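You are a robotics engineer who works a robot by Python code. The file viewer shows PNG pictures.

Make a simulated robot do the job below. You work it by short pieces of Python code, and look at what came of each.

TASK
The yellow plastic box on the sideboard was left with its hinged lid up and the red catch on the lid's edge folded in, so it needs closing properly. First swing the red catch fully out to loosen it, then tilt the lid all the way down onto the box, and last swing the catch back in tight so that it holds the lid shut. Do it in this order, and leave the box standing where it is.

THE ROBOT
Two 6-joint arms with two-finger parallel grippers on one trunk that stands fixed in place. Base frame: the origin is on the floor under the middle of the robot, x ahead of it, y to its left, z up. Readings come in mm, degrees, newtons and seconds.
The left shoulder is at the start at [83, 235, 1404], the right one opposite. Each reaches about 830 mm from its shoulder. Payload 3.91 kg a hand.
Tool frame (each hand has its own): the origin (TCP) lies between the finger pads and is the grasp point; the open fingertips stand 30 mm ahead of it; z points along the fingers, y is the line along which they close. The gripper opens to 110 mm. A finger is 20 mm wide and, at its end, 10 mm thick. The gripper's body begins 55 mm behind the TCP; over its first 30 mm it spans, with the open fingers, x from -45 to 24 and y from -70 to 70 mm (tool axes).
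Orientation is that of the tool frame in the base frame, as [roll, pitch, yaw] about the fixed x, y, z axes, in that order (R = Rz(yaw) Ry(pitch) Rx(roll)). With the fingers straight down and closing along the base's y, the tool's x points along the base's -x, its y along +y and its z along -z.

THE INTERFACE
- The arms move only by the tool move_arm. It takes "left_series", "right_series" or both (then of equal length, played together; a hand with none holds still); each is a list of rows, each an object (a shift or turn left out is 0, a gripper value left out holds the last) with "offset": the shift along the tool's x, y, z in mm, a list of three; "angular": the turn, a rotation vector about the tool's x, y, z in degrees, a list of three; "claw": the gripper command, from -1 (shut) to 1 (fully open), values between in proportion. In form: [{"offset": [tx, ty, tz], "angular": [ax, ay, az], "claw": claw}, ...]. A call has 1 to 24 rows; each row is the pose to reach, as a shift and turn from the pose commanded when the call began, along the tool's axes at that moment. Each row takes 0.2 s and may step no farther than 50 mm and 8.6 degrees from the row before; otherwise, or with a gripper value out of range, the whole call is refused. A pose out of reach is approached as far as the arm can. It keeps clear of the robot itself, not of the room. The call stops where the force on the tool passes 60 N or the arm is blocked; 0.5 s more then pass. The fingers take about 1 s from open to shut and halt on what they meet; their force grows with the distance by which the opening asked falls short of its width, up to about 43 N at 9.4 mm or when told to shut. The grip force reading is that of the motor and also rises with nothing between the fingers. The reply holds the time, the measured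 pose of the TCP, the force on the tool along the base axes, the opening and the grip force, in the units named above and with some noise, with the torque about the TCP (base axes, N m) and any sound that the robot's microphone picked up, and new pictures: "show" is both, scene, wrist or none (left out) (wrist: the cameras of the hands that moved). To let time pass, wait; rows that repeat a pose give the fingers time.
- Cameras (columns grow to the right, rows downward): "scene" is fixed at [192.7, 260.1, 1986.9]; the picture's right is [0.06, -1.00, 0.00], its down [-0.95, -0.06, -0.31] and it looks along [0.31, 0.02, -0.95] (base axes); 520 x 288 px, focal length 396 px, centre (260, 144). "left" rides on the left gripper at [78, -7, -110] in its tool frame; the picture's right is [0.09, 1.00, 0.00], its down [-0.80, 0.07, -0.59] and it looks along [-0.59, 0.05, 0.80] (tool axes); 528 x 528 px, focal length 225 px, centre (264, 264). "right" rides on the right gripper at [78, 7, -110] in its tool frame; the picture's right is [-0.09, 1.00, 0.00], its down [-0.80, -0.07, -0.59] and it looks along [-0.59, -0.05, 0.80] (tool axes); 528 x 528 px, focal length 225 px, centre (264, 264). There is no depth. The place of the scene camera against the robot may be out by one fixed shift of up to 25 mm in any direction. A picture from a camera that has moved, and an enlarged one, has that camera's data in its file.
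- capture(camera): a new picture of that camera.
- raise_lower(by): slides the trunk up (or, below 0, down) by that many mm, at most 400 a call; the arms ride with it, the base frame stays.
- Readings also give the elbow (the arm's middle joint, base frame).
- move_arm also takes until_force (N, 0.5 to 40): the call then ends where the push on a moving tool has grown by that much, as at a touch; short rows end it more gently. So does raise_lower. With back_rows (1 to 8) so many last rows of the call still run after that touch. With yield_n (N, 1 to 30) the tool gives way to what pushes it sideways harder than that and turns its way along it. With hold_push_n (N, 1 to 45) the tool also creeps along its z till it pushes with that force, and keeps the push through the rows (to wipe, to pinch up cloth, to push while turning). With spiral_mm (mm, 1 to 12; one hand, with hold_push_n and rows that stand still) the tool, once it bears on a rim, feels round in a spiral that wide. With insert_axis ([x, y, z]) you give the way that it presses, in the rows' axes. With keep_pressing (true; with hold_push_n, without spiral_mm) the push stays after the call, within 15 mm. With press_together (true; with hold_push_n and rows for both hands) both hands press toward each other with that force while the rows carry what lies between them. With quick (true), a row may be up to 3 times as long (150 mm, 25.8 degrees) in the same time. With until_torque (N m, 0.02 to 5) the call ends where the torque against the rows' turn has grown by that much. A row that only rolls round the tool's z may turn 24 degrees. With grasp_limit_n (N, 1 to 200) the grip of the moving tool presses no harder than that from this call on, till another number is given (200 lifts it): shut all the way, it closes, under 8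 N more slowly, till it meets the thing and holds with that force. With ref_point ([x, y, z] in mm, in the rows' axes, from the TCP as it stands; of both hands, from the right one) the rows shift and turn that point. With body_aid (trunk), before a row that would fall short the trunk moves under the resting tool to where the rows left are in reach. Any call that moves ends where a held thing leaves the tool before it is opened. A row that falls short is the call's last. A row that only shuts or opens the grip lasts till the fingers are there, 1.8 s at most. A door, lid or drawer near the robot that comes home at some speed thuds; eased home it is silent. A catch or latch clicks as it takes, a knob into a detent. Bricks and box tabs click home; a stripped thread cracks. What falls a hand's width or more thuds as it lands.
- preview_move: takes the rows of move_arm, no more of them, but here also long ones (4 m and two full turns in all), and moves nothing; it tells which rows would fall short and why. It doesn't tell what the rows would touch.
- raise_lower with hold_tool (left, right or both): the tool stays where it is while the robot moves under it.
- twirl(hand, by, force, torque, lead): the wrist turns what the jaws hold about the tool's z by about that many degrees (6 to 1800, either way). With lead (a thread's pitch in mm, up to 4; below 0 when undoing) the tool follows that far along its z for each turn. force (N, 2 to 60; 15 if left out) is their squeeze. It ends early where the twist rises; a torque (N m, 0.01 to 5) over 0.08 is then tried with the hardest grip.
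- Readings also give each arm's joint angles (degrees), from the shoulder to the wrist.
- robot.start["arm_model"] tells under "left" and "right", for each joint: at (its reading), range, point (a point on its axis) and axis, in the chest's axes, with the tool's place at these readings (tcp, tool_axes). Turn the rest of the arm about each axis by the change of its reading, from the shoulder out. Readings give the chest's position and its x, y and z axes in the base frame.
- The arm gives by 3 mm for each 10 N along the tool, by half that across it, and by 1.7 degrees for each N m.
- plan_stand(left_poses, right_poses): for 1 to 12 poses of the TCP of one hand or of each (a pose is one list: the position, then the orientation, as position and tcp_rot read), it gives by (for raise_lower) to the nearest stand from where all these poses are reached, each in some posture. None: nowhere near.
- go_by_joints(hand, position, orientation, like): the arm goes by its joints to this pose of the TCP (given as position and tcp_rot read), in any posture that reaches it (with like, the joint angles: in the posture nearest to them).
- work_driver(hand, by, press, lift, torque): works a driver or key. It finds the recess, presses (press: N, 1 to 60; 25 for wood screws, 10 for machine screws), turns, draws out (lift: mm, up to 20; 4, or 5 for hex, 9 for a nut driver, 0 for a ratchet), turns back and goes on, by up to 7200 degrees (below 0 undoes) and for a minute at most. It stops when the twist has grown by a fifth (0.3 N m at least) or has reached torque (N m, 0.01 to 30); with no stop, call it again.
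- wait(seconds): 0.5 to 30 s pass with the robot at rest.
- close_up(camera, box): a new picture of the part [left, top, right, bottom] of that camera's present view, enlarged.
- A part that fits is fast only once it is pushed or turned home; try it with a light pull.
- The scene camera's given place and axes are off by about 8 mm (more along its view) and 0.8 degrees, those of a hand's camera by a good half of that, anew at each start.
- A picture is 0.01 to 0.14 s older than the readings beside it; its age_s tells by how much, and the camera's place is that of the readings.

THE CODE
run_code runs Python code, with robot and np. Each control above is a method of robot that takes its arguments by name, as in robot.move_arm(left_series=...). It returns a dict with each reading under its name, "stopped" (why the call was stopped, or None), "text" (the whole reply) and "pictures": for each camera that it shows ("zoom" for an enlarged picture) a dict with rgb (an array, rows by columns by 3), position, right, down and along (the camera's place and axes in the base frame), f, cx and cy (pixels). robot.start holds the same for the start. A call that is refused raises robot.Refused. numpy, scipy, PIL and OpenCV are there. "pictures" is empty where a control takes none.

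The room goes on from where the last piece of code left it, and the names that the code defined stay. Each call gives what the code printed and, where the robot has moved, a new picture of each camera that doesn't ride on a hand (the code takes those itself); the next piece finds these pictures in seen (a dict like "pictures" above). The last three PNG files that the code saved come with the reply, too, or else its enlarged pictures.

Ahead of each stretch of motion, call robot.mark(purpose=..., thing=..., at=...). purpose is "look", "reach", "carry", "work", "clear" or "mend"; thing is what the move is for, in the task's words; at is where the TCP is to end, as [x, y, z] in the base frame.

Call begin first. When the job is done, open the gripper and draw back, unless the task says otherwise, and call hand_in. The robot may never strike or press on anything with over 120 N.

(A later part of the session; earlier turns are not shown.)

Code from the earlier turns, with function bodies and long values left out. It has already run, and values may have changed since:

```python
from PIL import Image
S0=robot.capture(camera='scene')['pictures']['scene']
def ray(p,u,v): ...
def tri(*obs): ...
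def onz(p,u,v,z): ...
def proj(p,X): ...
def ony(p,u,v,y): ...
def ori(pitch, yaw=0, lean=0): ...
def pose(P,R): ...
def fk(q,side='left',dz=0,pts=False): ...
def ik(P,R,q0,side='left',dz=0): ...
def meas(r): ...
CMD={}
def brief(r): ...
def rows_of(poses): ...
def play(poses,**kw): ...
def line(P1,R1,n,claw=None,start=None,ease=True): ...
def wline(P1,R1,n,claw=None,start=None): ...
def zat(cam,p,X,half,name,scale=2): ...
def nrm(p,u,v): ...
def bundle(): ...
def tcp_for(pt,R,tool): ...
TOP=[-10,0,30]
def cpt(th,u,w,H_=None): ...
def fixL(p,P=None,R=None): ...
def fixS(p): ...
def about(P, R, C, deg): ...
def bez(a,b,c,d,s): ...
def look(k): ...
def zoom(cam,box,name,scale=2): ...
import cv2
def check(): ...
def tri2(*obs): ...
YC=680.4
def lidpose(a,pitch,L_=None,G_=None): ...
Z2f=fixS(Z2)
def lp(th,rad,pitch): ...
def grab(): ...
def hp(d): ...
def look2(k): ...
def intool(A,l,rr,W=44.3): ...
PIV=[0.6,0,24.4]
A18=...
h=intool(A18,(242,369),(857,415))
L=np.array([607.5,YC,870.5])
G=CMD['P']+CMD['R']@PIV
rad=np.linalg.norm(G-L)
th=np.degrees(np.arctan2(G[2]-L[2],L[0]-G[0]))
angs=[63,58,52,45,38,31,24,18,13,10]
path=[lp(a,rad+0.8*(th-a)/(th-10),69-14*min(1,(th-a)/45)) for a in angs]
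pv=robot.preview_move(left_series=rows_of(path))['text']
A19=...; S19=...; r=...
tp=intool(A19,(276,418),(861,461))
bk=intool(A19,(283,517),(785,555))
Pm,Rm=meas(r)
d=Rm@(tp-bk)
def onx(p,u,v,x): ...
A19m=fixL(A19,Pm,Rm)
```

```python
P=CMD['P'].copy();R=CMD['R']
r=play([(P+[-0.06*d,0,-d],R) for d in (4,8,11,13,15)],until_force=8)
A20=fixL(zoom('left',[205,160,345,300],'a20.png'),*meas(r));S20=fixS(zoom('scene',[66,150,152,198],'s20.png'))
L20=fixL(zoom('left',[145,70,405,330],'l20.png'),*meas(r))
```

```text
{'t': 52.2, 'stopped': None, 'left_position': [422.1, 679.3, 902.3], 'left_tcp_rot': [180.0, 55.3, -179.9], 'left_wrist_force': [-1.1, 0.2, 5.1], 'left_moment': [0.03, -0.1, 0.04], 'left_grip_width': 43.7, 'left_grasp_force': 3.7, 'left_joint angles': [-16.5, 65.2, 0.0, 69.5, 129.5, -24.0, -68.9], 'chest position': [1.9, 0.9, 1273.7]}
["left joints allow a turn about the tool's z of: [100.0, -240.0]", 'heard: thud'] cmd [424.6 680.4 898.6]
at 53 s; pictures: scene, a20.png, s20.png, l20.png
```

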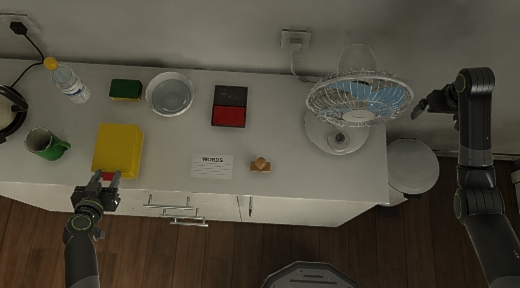

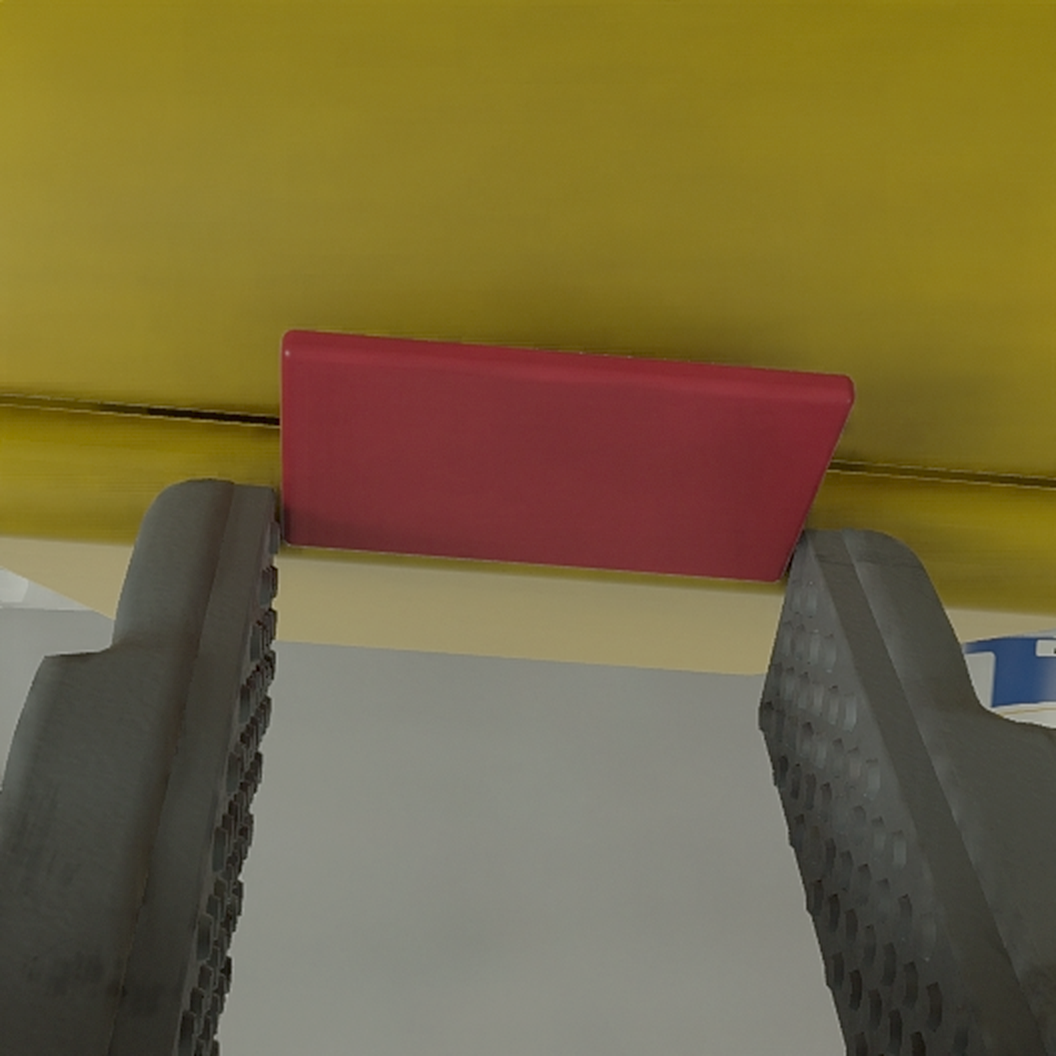

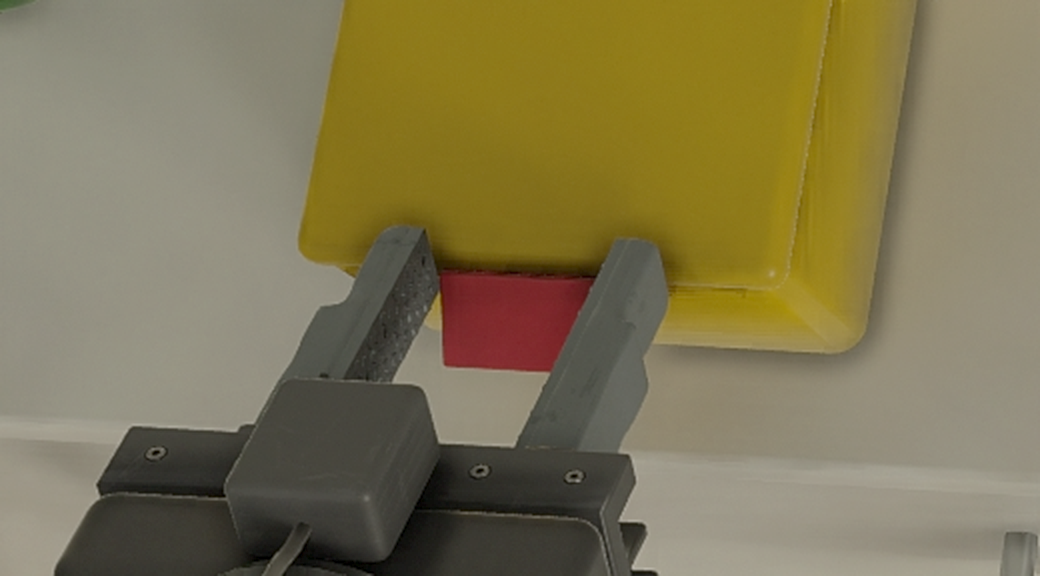

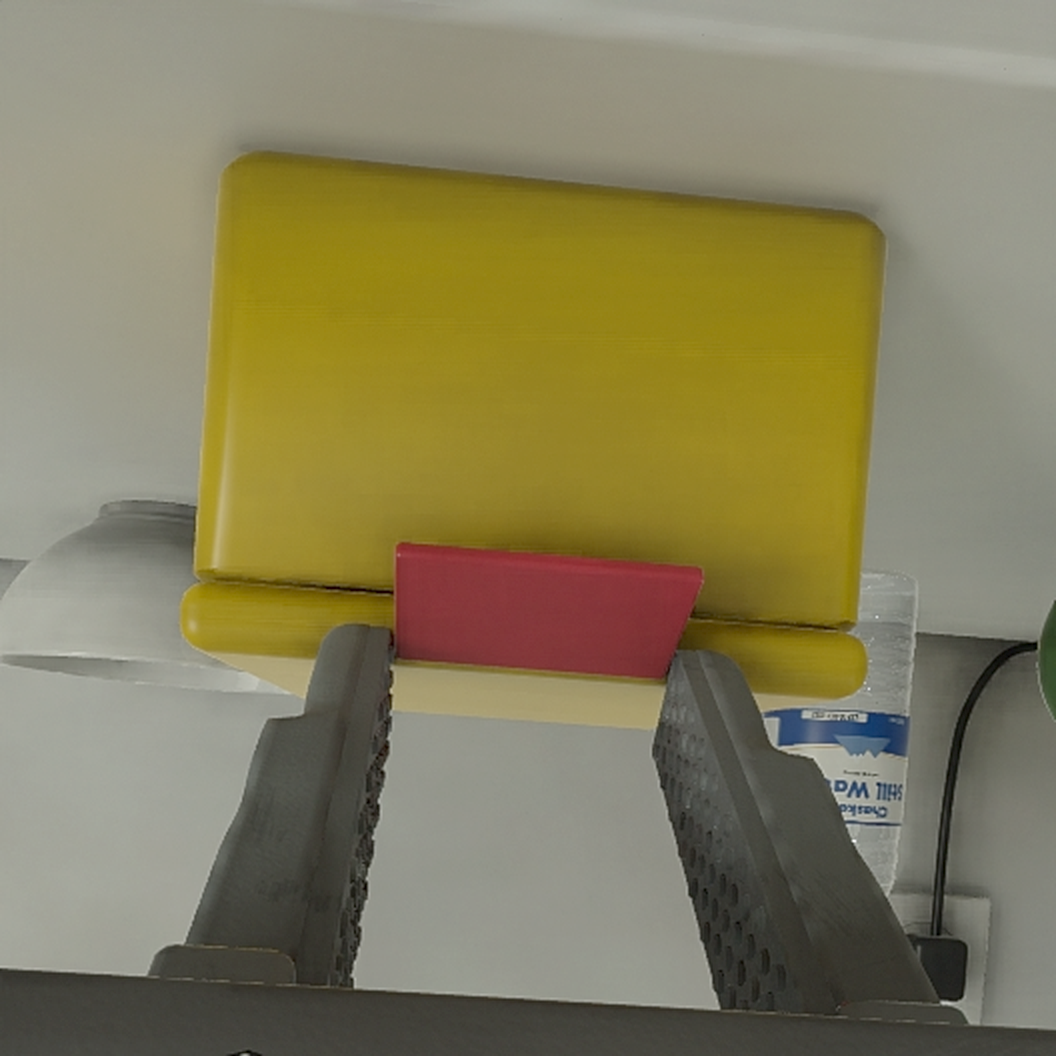

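```python
Pm,Rm=meas(r)
tp=intool(A20,(282,353),(854,399));bk=intool(A20,(283,542),(783,580))
print('tip',Pm+Rm@tp,'back',Pm+Rm@bk)
t2=tri2((A20,568,376),(S20,500,366));b2=tri2((A20,533,563),(S20,510,275));print(t2,b2,np.linalg.norm(t2-b2),np.degrees(np.arctan2(t2[1]-b2[1],b2[0]-t2[0])))
print('bottom front',tri2((L20,550,183),(S20,760,347)),'lid front', tri2((A20,60,470),(S20,720,286)))
for n,l,rr,W in [('lid',(180,617),(868,667),119),('rim',(195,570),(858,623),116)]: print(n,Pm+Rm@intool(L20,l,rr,W))
S20b=fixS(zoom('scene',[70,122,178,182],'s20b.png'))
G20=zoom('left',[180,190,268,278],'g20.png')
```

```text
tip [428.55382603 679.71126467 868.76033705] back [447.16150483 679.84374138 881.05369865]
[427.4 869. ] [446.9 881.3] 23.055151268208995 -32.24246783912322
bottom front [450.2 801.4] lid front [448.3 876.1]
lid [455.05990704 680.15752717 875.94911434]
rim [457.05144614 680.16100306 867.75864672]
at 53 s; pictures: s20b.png, g20.png
```

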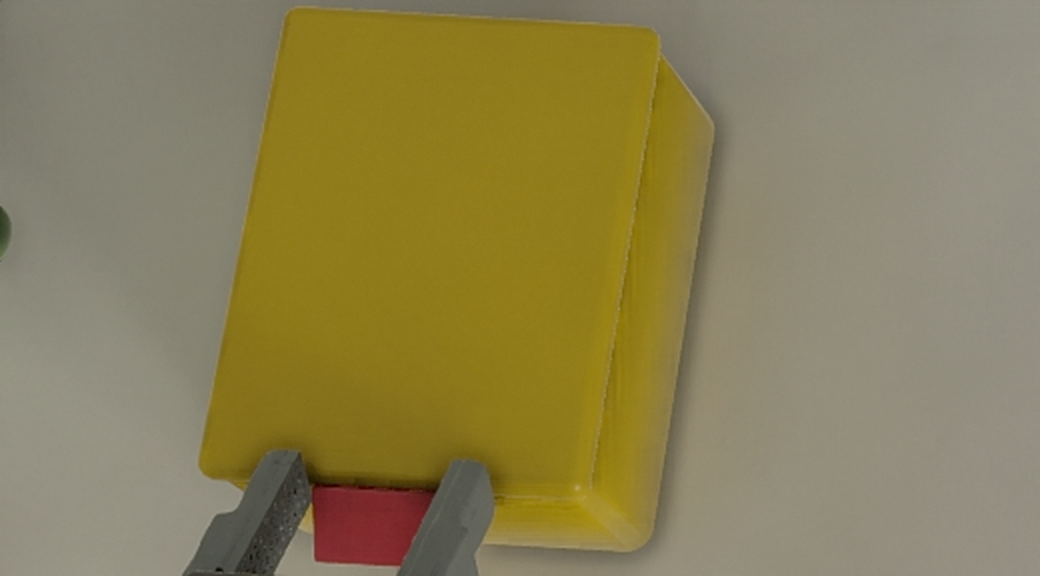

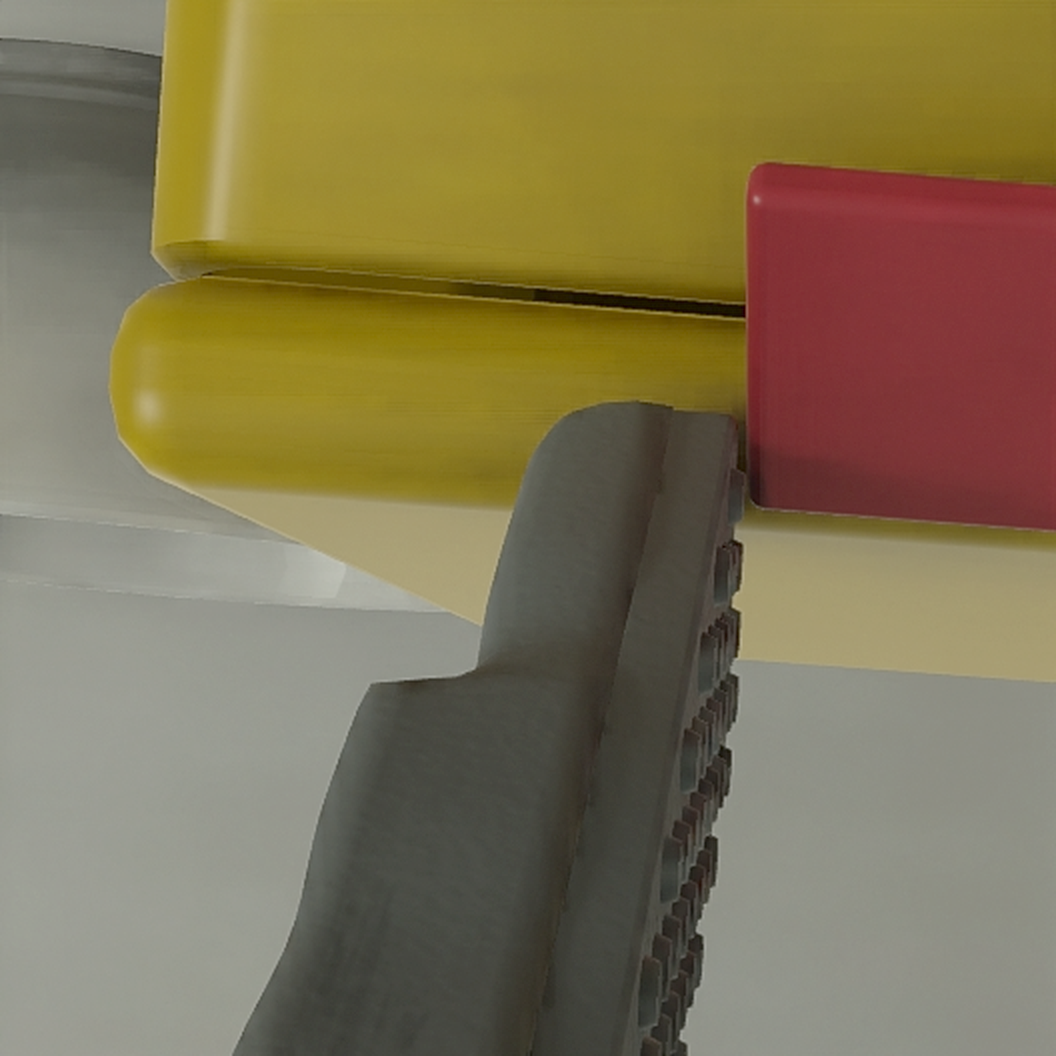

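```python
YC=680.2;H=np.array([447.9,YC,876.8])
c0=CMD['P']+CMD['R']@TOP;c1=cpt(-32,12.5,-0.3)
path=[(CMD['P'],CMD['R'],0.05)];n=10
for i in range(1,n+1):
    s=i/n;e=0.5*s+0.5*(3*s*s-2*s**3);R=ori(55-65*e)
    c=bez(c0,c0+[-8,0,-1],c1+[0,0,10],c1,s);path.append((tcp_for(c,R,TOP),R,0.05))
Pg,Rg=path[-1][:2]
pv=robot.preview_move(left_series=rows_of(path+[about(Pg,Rg,H,-a) for a in range(8,65,8)]))['text'];print(pv)
if 'every row' in pv:
    robot.mark(purpose='reach',thing='red catch',at=[float(x) for x in Pg])
    r=play(path)
    A21=fixL(zoom('left',[205,190,345,330],'a21.png'),*meas(r));S21=fixS(zoom('scene',[66,150,152,198],'s21.png'))
```

```text
every row is in reach
{'t': 57.3, 'stopped': None, 'left_position': [431.3, 680.7, 902.1], 'left_tcp_rot': [-179.9, -9.9, -180.0], 'left_wrist_force': [-0.6, 0.2, -0.1], 'left_moment': [0.0, 0.0, 0.0], 'left_grip_width': 57.7, 'left_grasp_force': 0.0, 'left_joint angles': [25.8, 56.8, 0.0, 44.6, 45.6, -95.9, -30.6], 'chest position': [5.4, 2.4, 1274.4]}
["left joints allow a turn about the tool's z of: [140.0, -200.0]"] cmd [432.8 680.2 901.2]
at 57 s; pictures: scene, a21.png, s21.png
```

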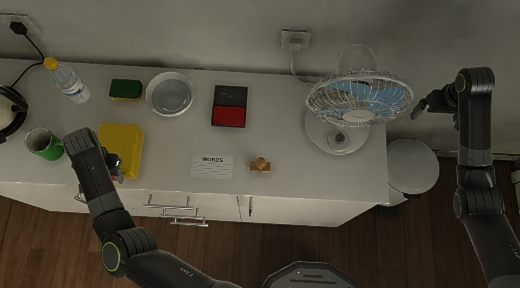

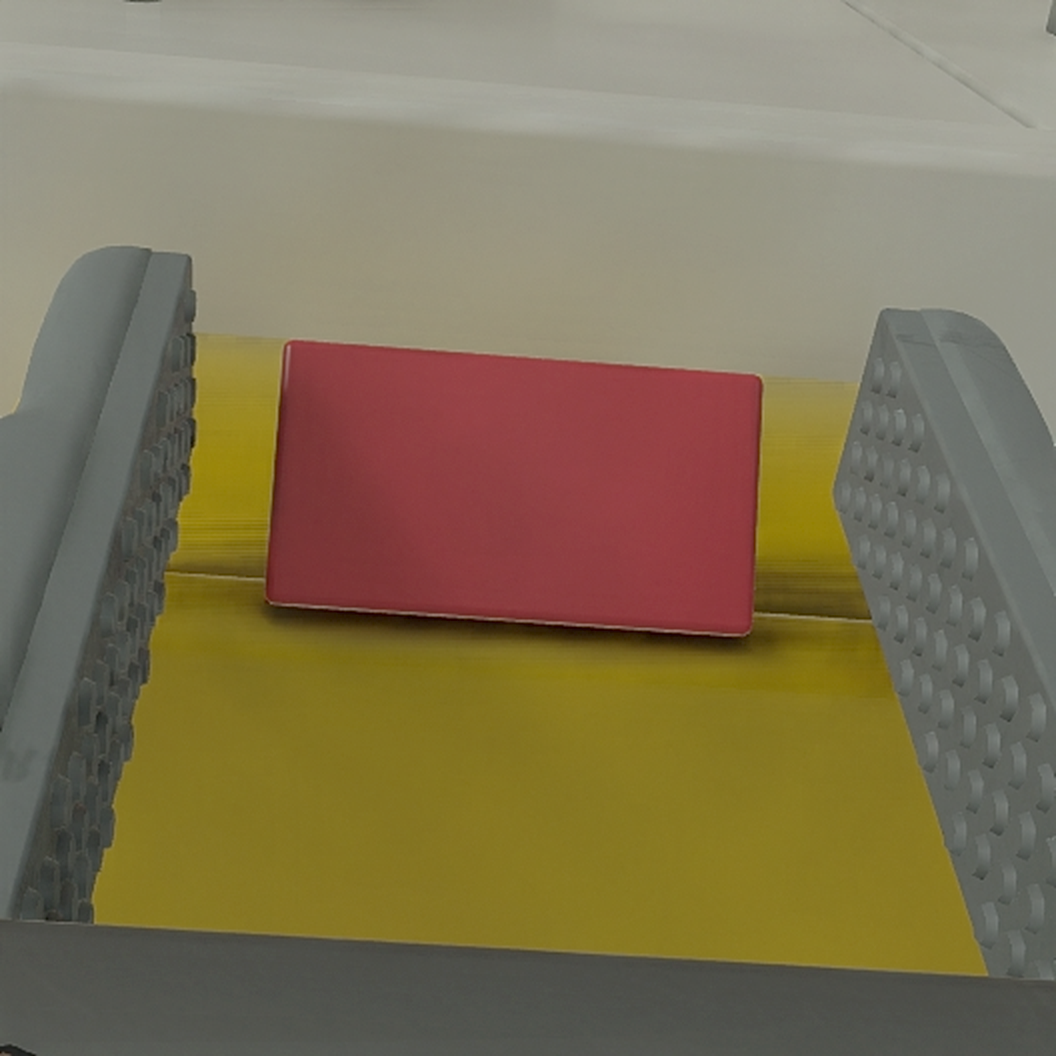

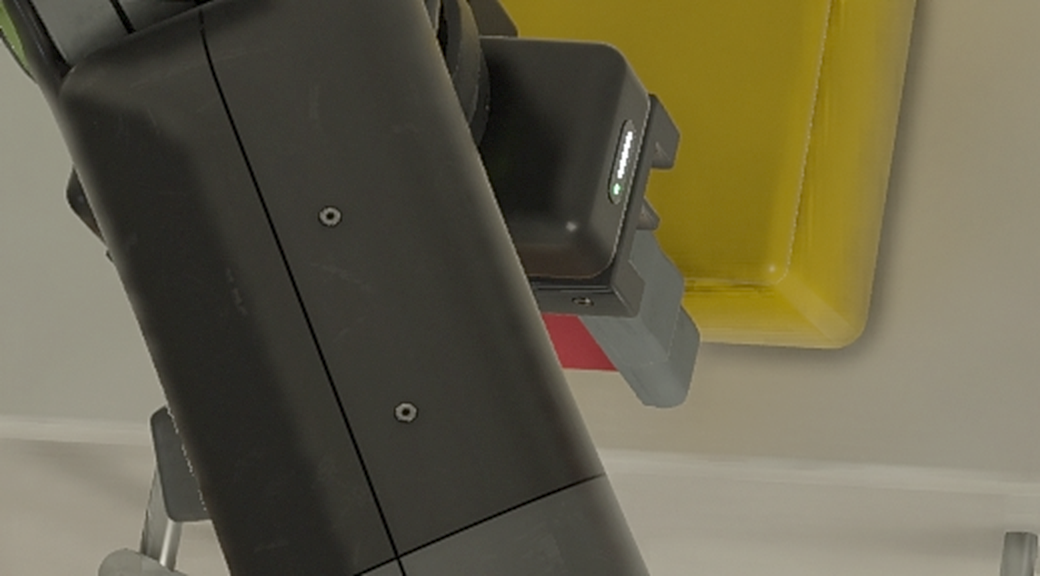

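```python
Pm,Rm=meas(r)
tp=intool(A21,(284,343),(764,377));bk=intool(A21,(265,601),(752,635));print(tp,bk,np.linalg.norm(tp-bk))
print('tip',Pm+Rm@tp,'back',Pm+Rm@bk)
print('two views',tri2((A21,524,360),(A20,568,376)),tri2((A21,508,618),(A20,533,563)))
print('corner',Pm+Rm@TOP)
u=(tp-bk)/np.linalg.norm(tp-bk);w=np.array([u[2],0,-u[0]]);print(u,w)
ht=bk+1.5*u-4.2*w;print('H tool',ht,'corner u,w',(np.array(TOP)-ht)@u,(np.array(TOP)-ht)@w,'H cmd',CMD['P']+CMD['R']@ht)
```

```text
[-1.8  0.4 36.9] [-19.5   0.4  21.1] 23.726145915424187
tip [426.72890262 681.03559677 865.43936111] back [446.88181334 681.06317296 877.96091969]
two views [425.3 869.5] [445.  881.5]
corner [435.99322811 680.64764015 870.82747422]
[0.74601244 0.         0.66593201] [ 0.66593201  0.         -0.74601244]
H tool [-21.17789578   0.4         25.23215026] corner u,w 11.51391305189904 3.886843365690936 H cmd [449.29438142 680.6        872.67598893]
at 57 s; pictures: none, as the robot has not moved
```

```python
H=np.array([447.4,YC,876.2]);Pg=CMD['P']+[0.3,0.3,-0.7];Rg=CMD['R']
r=play([(Pg,Rg,0.05),(Pg,Rg,-1)],grasp_limit_n=32)
if 38<r['left_grip_width']<47:
    robot.mark(purpose='work',thing='red catch',at=[float(x) for x in about(Pg,Rg,H,-60)[0]])
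    r=play([about(Pg,Rg,H,-a) for a in (3,8,14,20,26,32,37,41)],until_force=12)
A22=fixL(zoom('left',[205,190,345,330],'a22.png'),*meas(r));S22=fixS(zoom('scene',[70,122,178,182],'s22.png'))
L22=fixL(zoom('left',[145,70,405,330],'l22.png'),*meas(r))
```

```text
{'t': 58.8, 'stopped': None, 'left_position': [431.3, 681.8, 901.5], 'left_tcp_rot': [-179.9, -10.3, 179.9], 'left_wrist_force': [0.7, -0.7, 0.8], 'left_moment': [-0.12, -0.01, 0.02], 'left_grip_width': 42.9, 'left_grasp_force': 25.7, 'left_joint angles': [26.1, 56.6, 0.0, 44.2, 45.2, -95.9, -30.8], 'chest position': [5.6, 2.3, 1274.4]}
["left joints allow a turn about the tool's z of: [140.0, -200.0]"] cmd [433.1 680.5 900.5]
{'t': 60.9, 'stopped': None, 'left_position': [419.1, 680.4, 885.7], 'left_tcp_rot': [-180.0, 31.3, -179.8], 'left_wrist_force': [1.4, -0.3, 1.2], 'left_moment': [0.03, -0.04, 0.02], 'left_grip_width': 42.9, 'left_grasp_force': 25.4, 'left_joint angles': [-8.1, 66.5, 0.0, 68.9, 86.5, -46.0, -30.0], 'chest position': [5.4, 2.6, 1274.8]}
["left joints allow a turn about the tool's z of: [140.0, -200.0]"] cmd [420.7 680.5 885.2]
at 61 s; pictures: scene, a22.png, s22.png, l22.png
```

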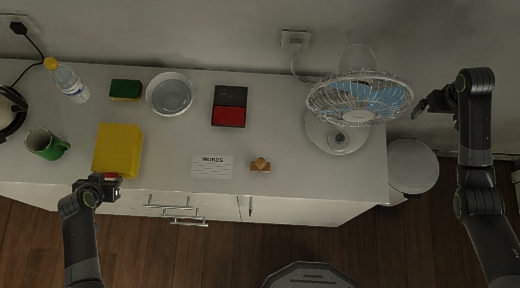

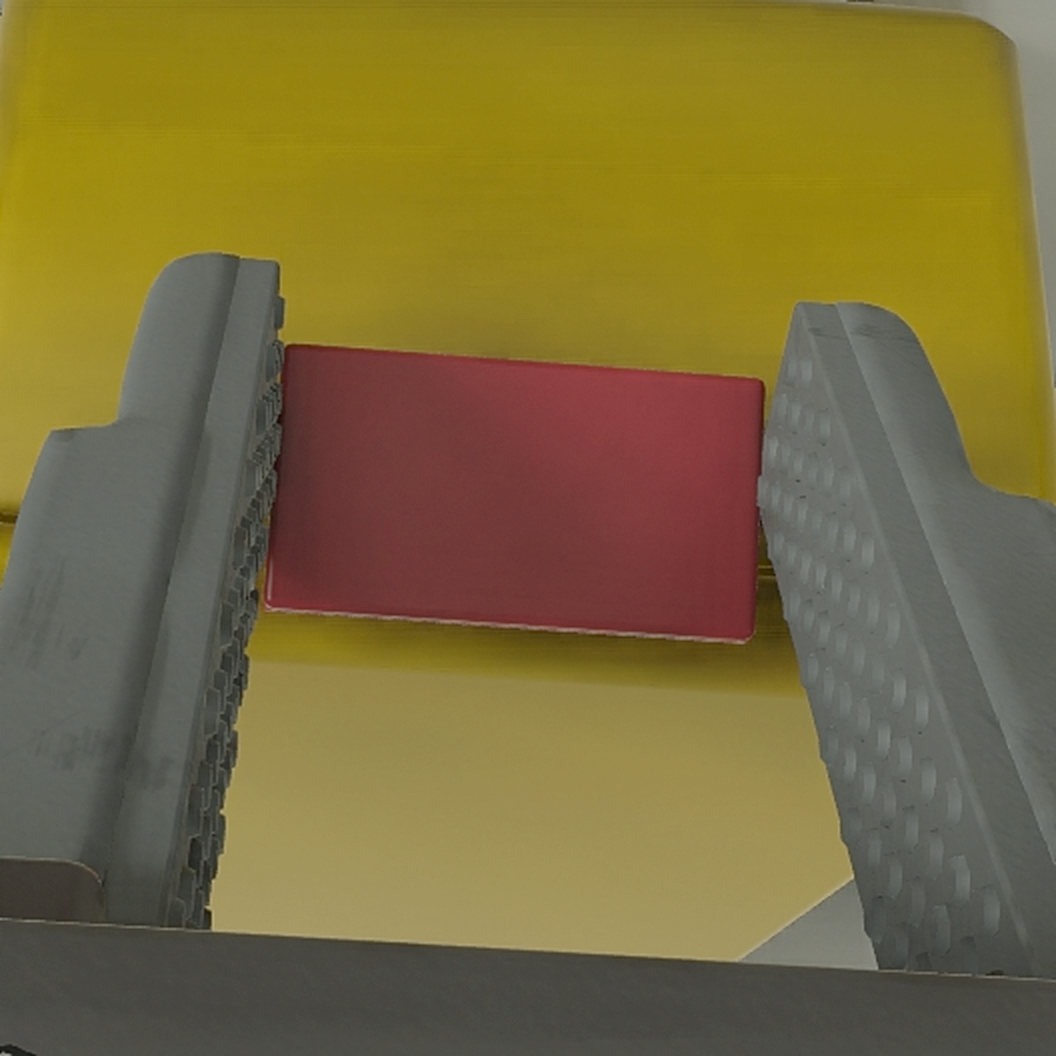

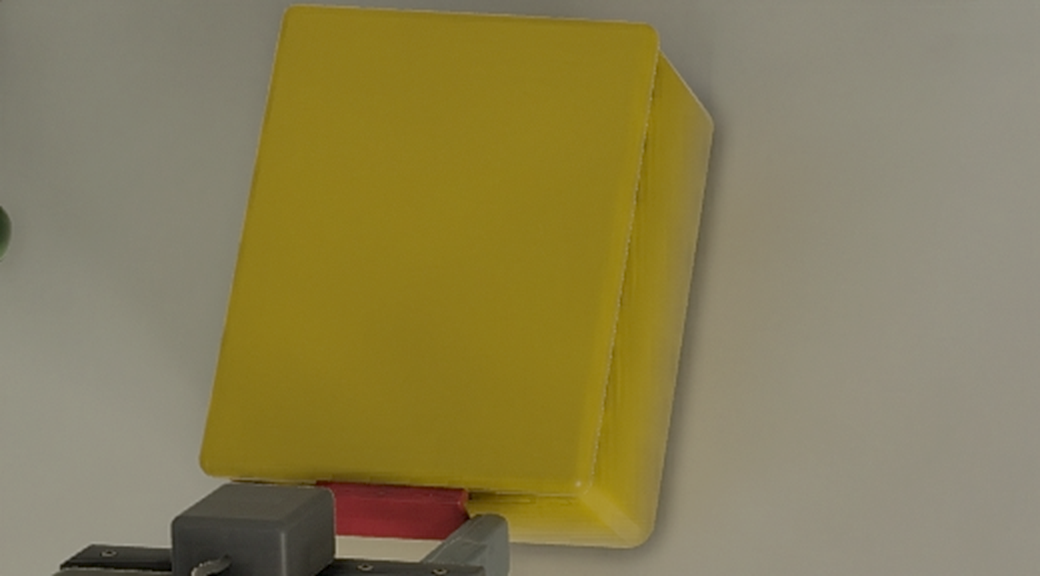

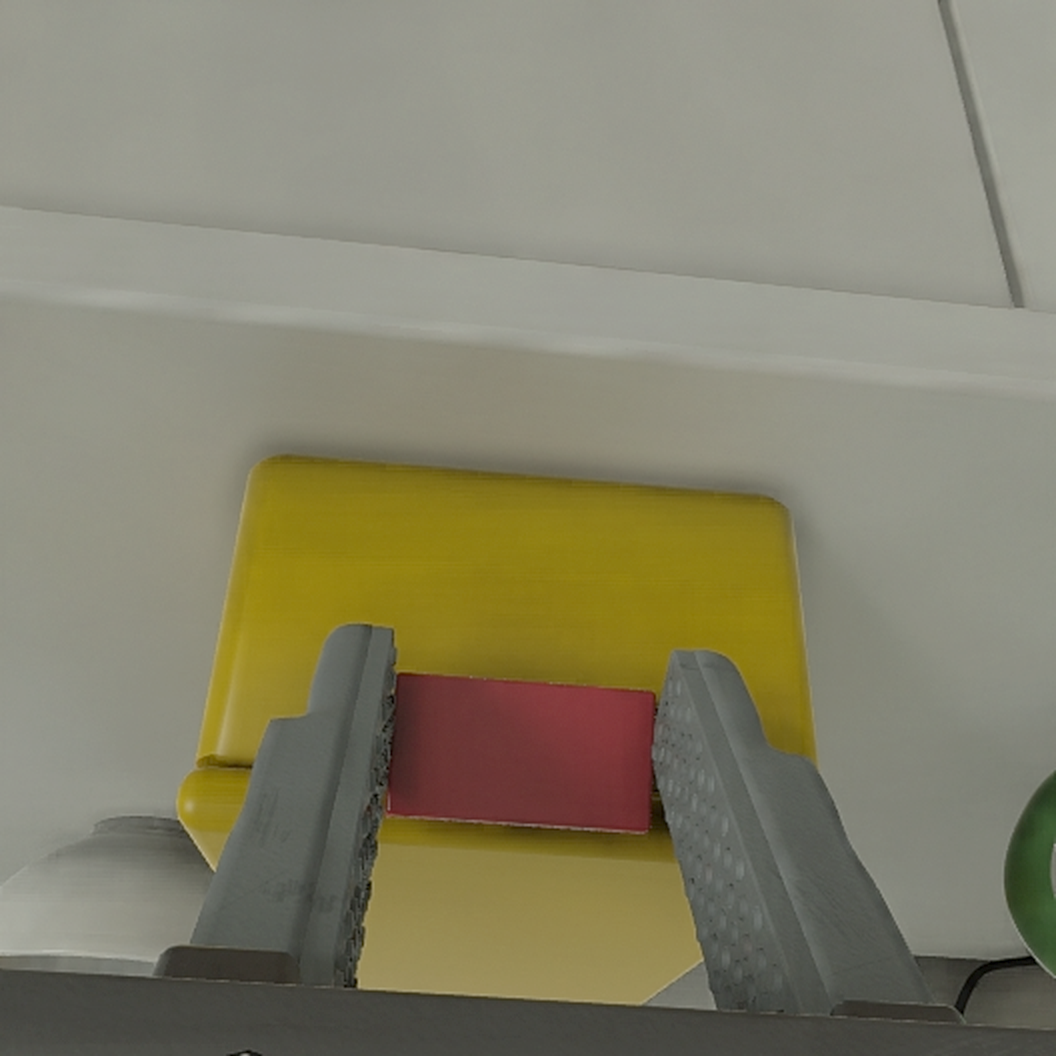

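```python
r=play([about(Pg,Rg,H,-a) for a in (44,48,52,55,57.5,59.5,60.5,60.5)],until_force=12)
A23=fixL(zoom('left',[205,190,345,330],'a23.png'),*meas(r));S23=fixS(zoom('scene',[70,122,178,182],'s23.png'))
L23=fixL(zoom('left',[145,70,405,330],'l23.png'),*meas(r))
```

```text
{'t': 63.0, 'stopped': None, 'left_position': [418.3, 679.3, 877.7], 'left_tcp_rot': [179.9, 50.3, -179.9], 'left_wrist_force': [0.1, -0.7, 0.1], 'left_moment': [0.0, 0.1, -0.03], 'left_grip_width': 42.9, 'left_grasp_force': 25.8, 'left_joint angles': [-14.5, 63.2, 0.0, 67.5, 116.9, -27.1, -59.9], 'chest position': [5.5, 2.9, 1274.7]}
["left joints allow a turn about the tool's z of: [110.0, -230.0]", 'heard: click'] cmd [419.2 680.5 875.7]
at 63 s; pictures: scene, a23.png, s23.png, l23.png
```

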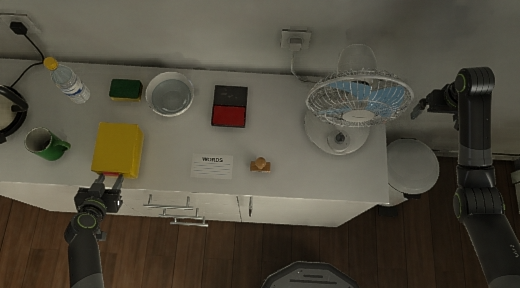

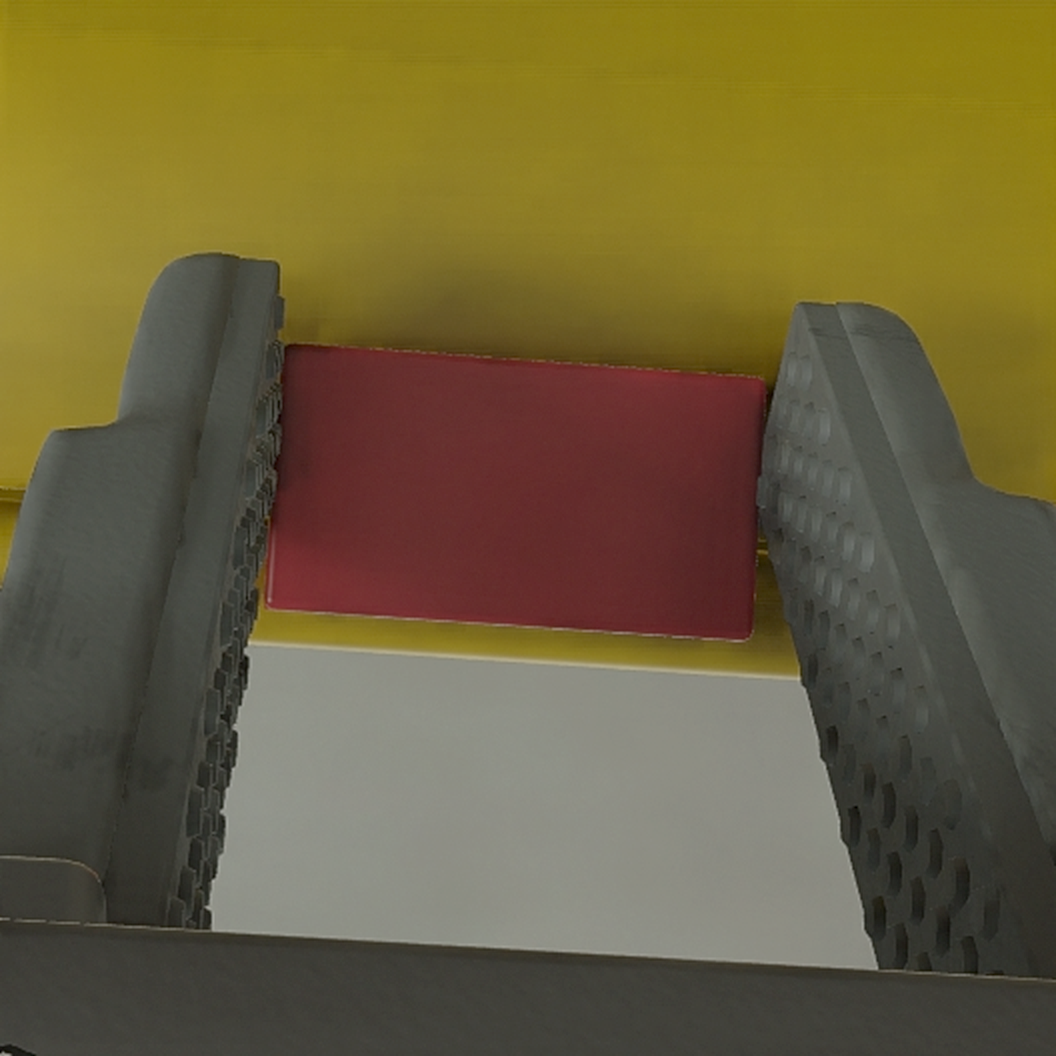

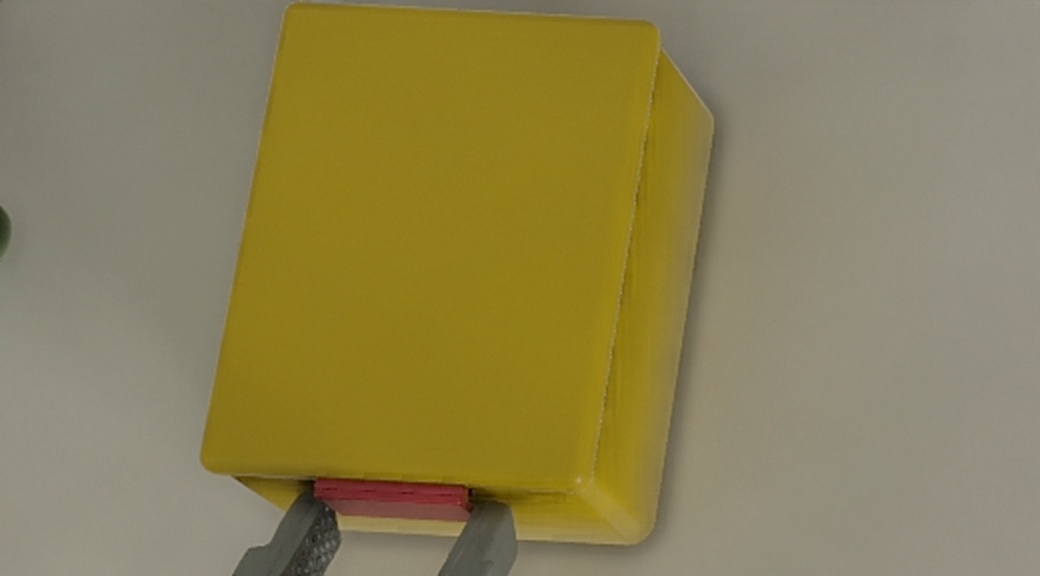

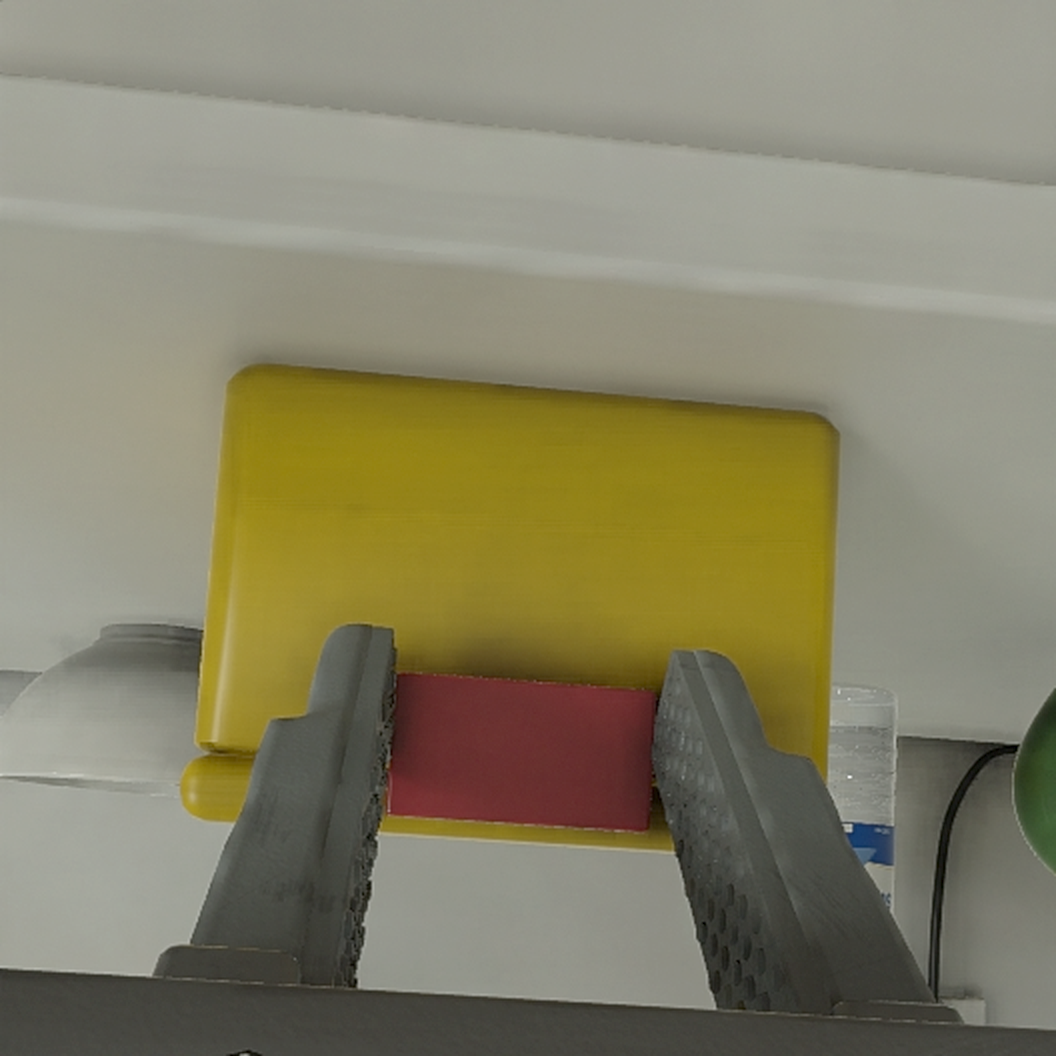

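```python
P=CMD['P'].copy();R=CMD['R'];Pe=P+[-55,-10,85]
path=[(P,R,0.1)]+line(Pe,ori(42),6,claw=1)
pv=robot.preview_move(left_series=rows_of(path))['text'];print(pv)
if 'every row' in pv:
    robot.mark(purpose='clear',thing='red catch',at=[float(x) for x in Pe])
    r=play(path,grasp_limit_n=200)
    Lf=fixL(robot.capture(camera='left')['pictures']['left'],*meas(r))
    A24=fixL(zat('left',Lf,[450,680,860],85,'a24.png'),*meas(r))
    S24=fixS(zoom('scene',[70,118,178,178],'s24.png'))
    S25=fixS(zoom('scene',[66,150,152,198],'s25.png'))
```

```text
every row is in reach
{'t': 65.4, 'stopped': None, 'left_position': [364.0, 668.6, 958.8], 'left_tcp_rot': [-179.9, 42.2, -179.6], 'left_wrist_force': [-0.9, 0.0, 0.2], 'left_moment': [0.02, -0.03, -0.04], 'left_grip_width': 110.0, 'left_grasp_force': 0.1, 'left_joint angles': [-41.8, 89.7, 0.0, 86.4, 149.3, -14.5, -63.8], 'chest position': [5.1, 3.0, 1274.7]}
["left joints allow a turn about the tool's z of: [110.0, -230.0]"] cmd [364.2 670.5 960.7]
at 65 s; pictures: scene, a24.png, s24.png, s25.png
```

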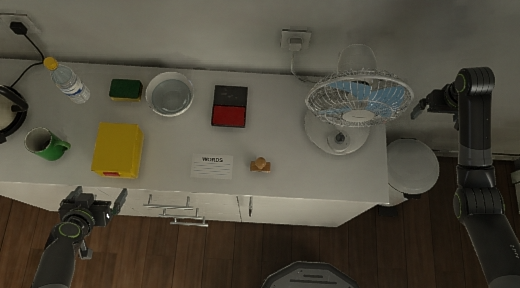

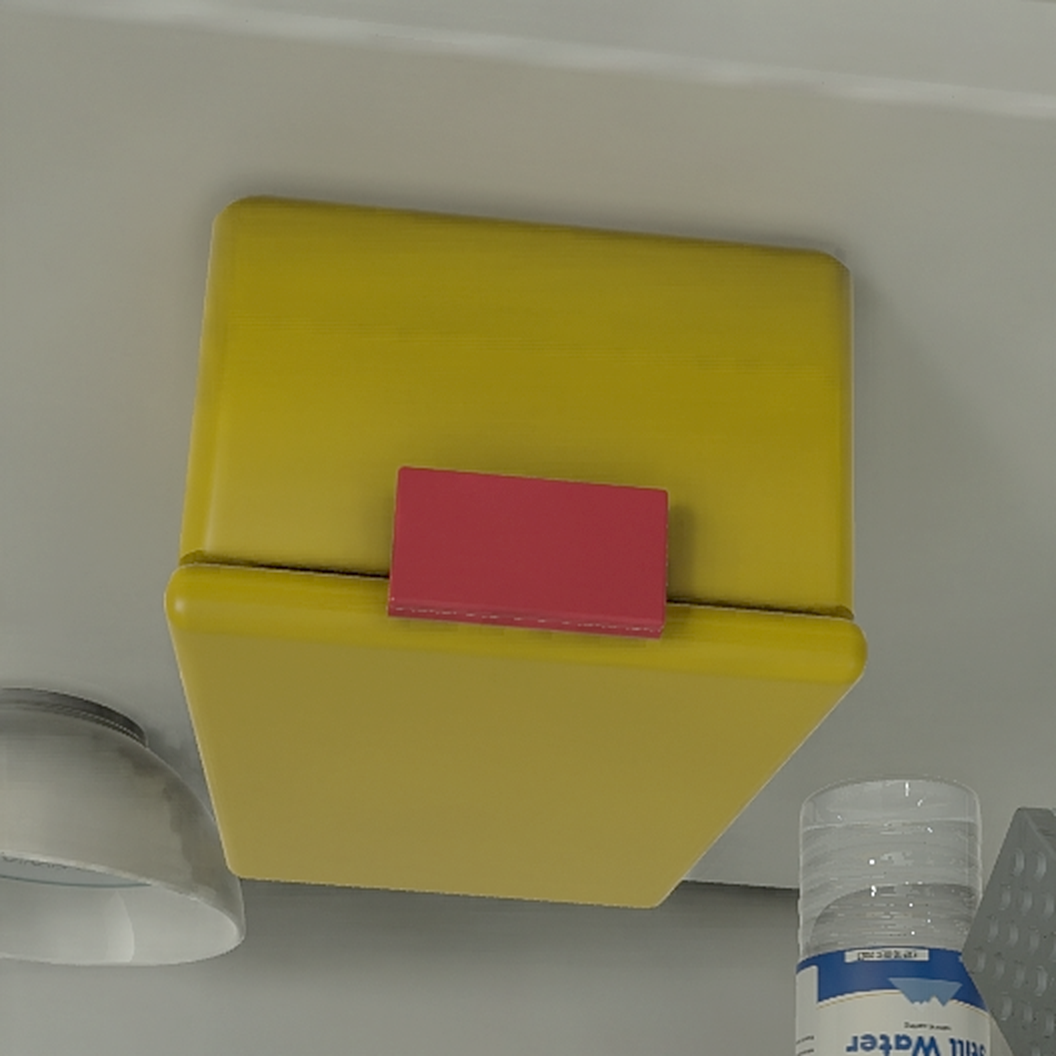

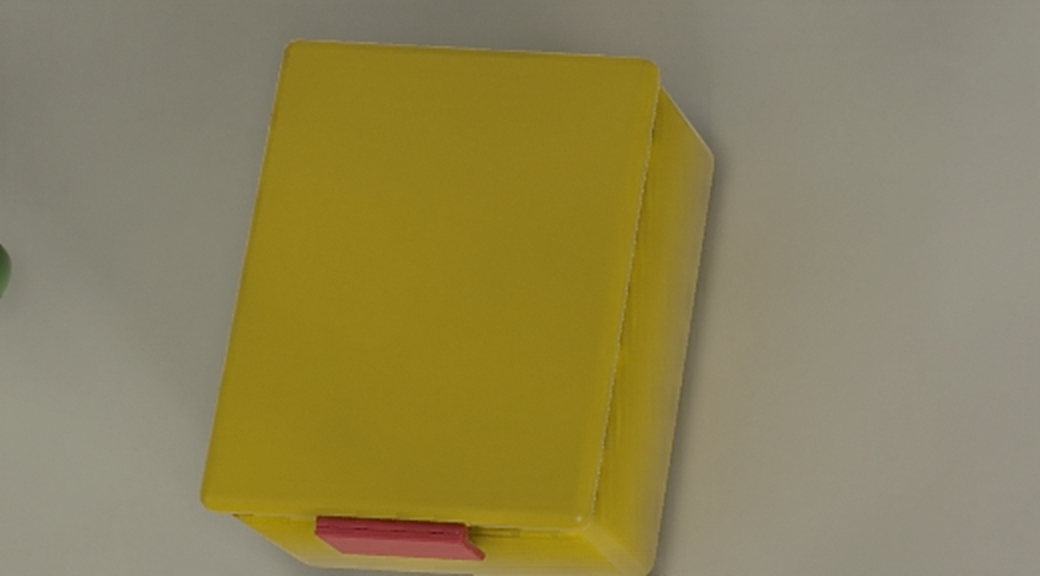

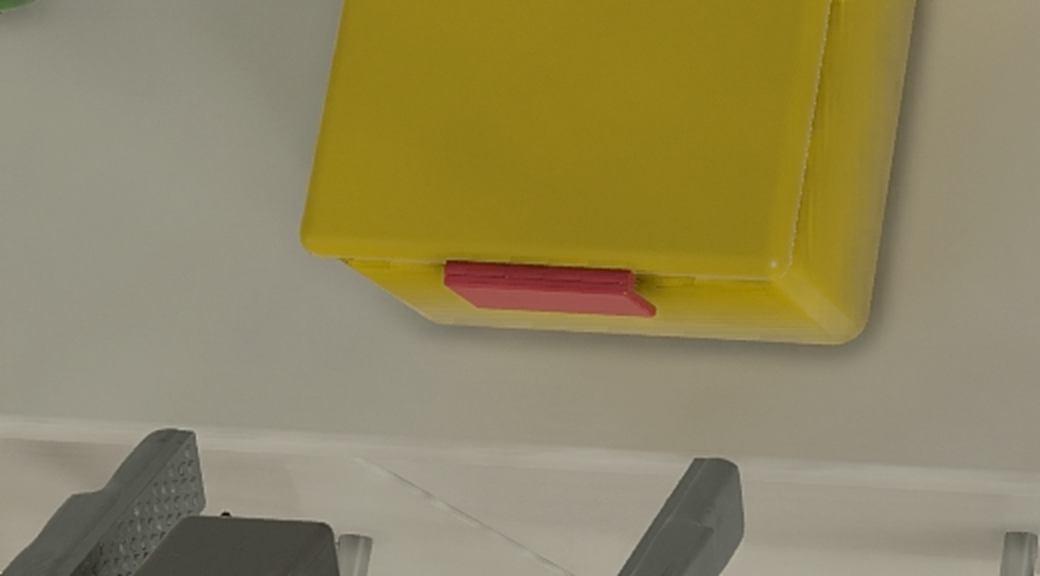

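```python
t2=tri2((A24,533,479),(S25,563,312));b2=tri2((A24,528,611),(S25,537,283));print(t2,b2,np.linalg.norm(t2-b2),np.degrees(np.arctan2(t2[1]-b2[1],b2[0]-t2[0])))
print('box shift',onz(S24,715,158,810)-onz(Z2f,720,140,810))
Sf=robot.capture(camera='scene')['pictures']['scene']
Image.fromarray(((Sf['rgb'].astype(float)+S0['rgb'])/2).astype('uint8')).resize((1040,576),Image.LANCZOS).save('blend.png')
```

```text
[444.5 854.9] [446.3 876.9] 22.073513539987243 -85.32258214111823
box shift [-6.3  0.7  0. ]
at 65 s; pictures: blend.png
```

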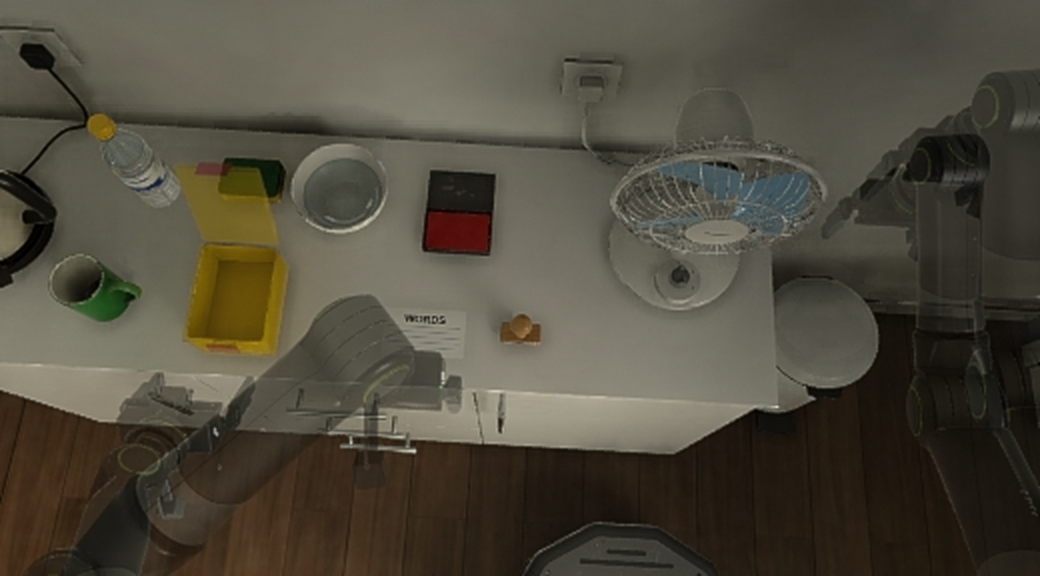

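```python
acc=np.mean([robot.close_up(camera='scene',box=[66,150,152,198])['pictures']['zoom']['rgb'].astype(float) for _ in range(6)],0)
k=8;x0,y0=210,120
im=cv2.resize((255*(acc/255)**0.6)[y0:y0+50,x0:x0+130].astype('uint8'),None,fx=k,fy=k,interpolation=cv2.INTER_CUBIC)
Image.fromarray(im).save('c.png')
for th in (-90,-87,-84):
    print(th,[[((proj(S25,cpt(th,u,0,np.array([446.3,y,876.9])))/2-[x0,y0])*k).round() for u in (0,23.3)] for y in (702,658.6)])
S26=zoom('scene',[70,122,178,182],'s26.png')
a=Image.open('s23.png').crop((290,455,520,545)).resize((920,360),Image.BICUBIC);b=Image.open('s26.png').crop((290,455,520,545)).resize((920,360),Image.BICUBIC)
c=Image.new('RGB',(920,720));c.paste(a,(0,0));c.paste(b,(0,360));c.save('cmp.png')
```

```text
-90 [[array([131., 154.]), array([267., 247.])], [array([856., 195.]), array([978., 287.])]]
-87 [[array([131., 154.]), array([264., 267.])], [array([856., 195.]), array([975., 306.])]]
-84 [[array([131., 154.]), array([260., 286.])], [array([856., 195.]), array([971., 325.])]]
at 65 s; pictures: c.png, s26.png, cmp.png
```

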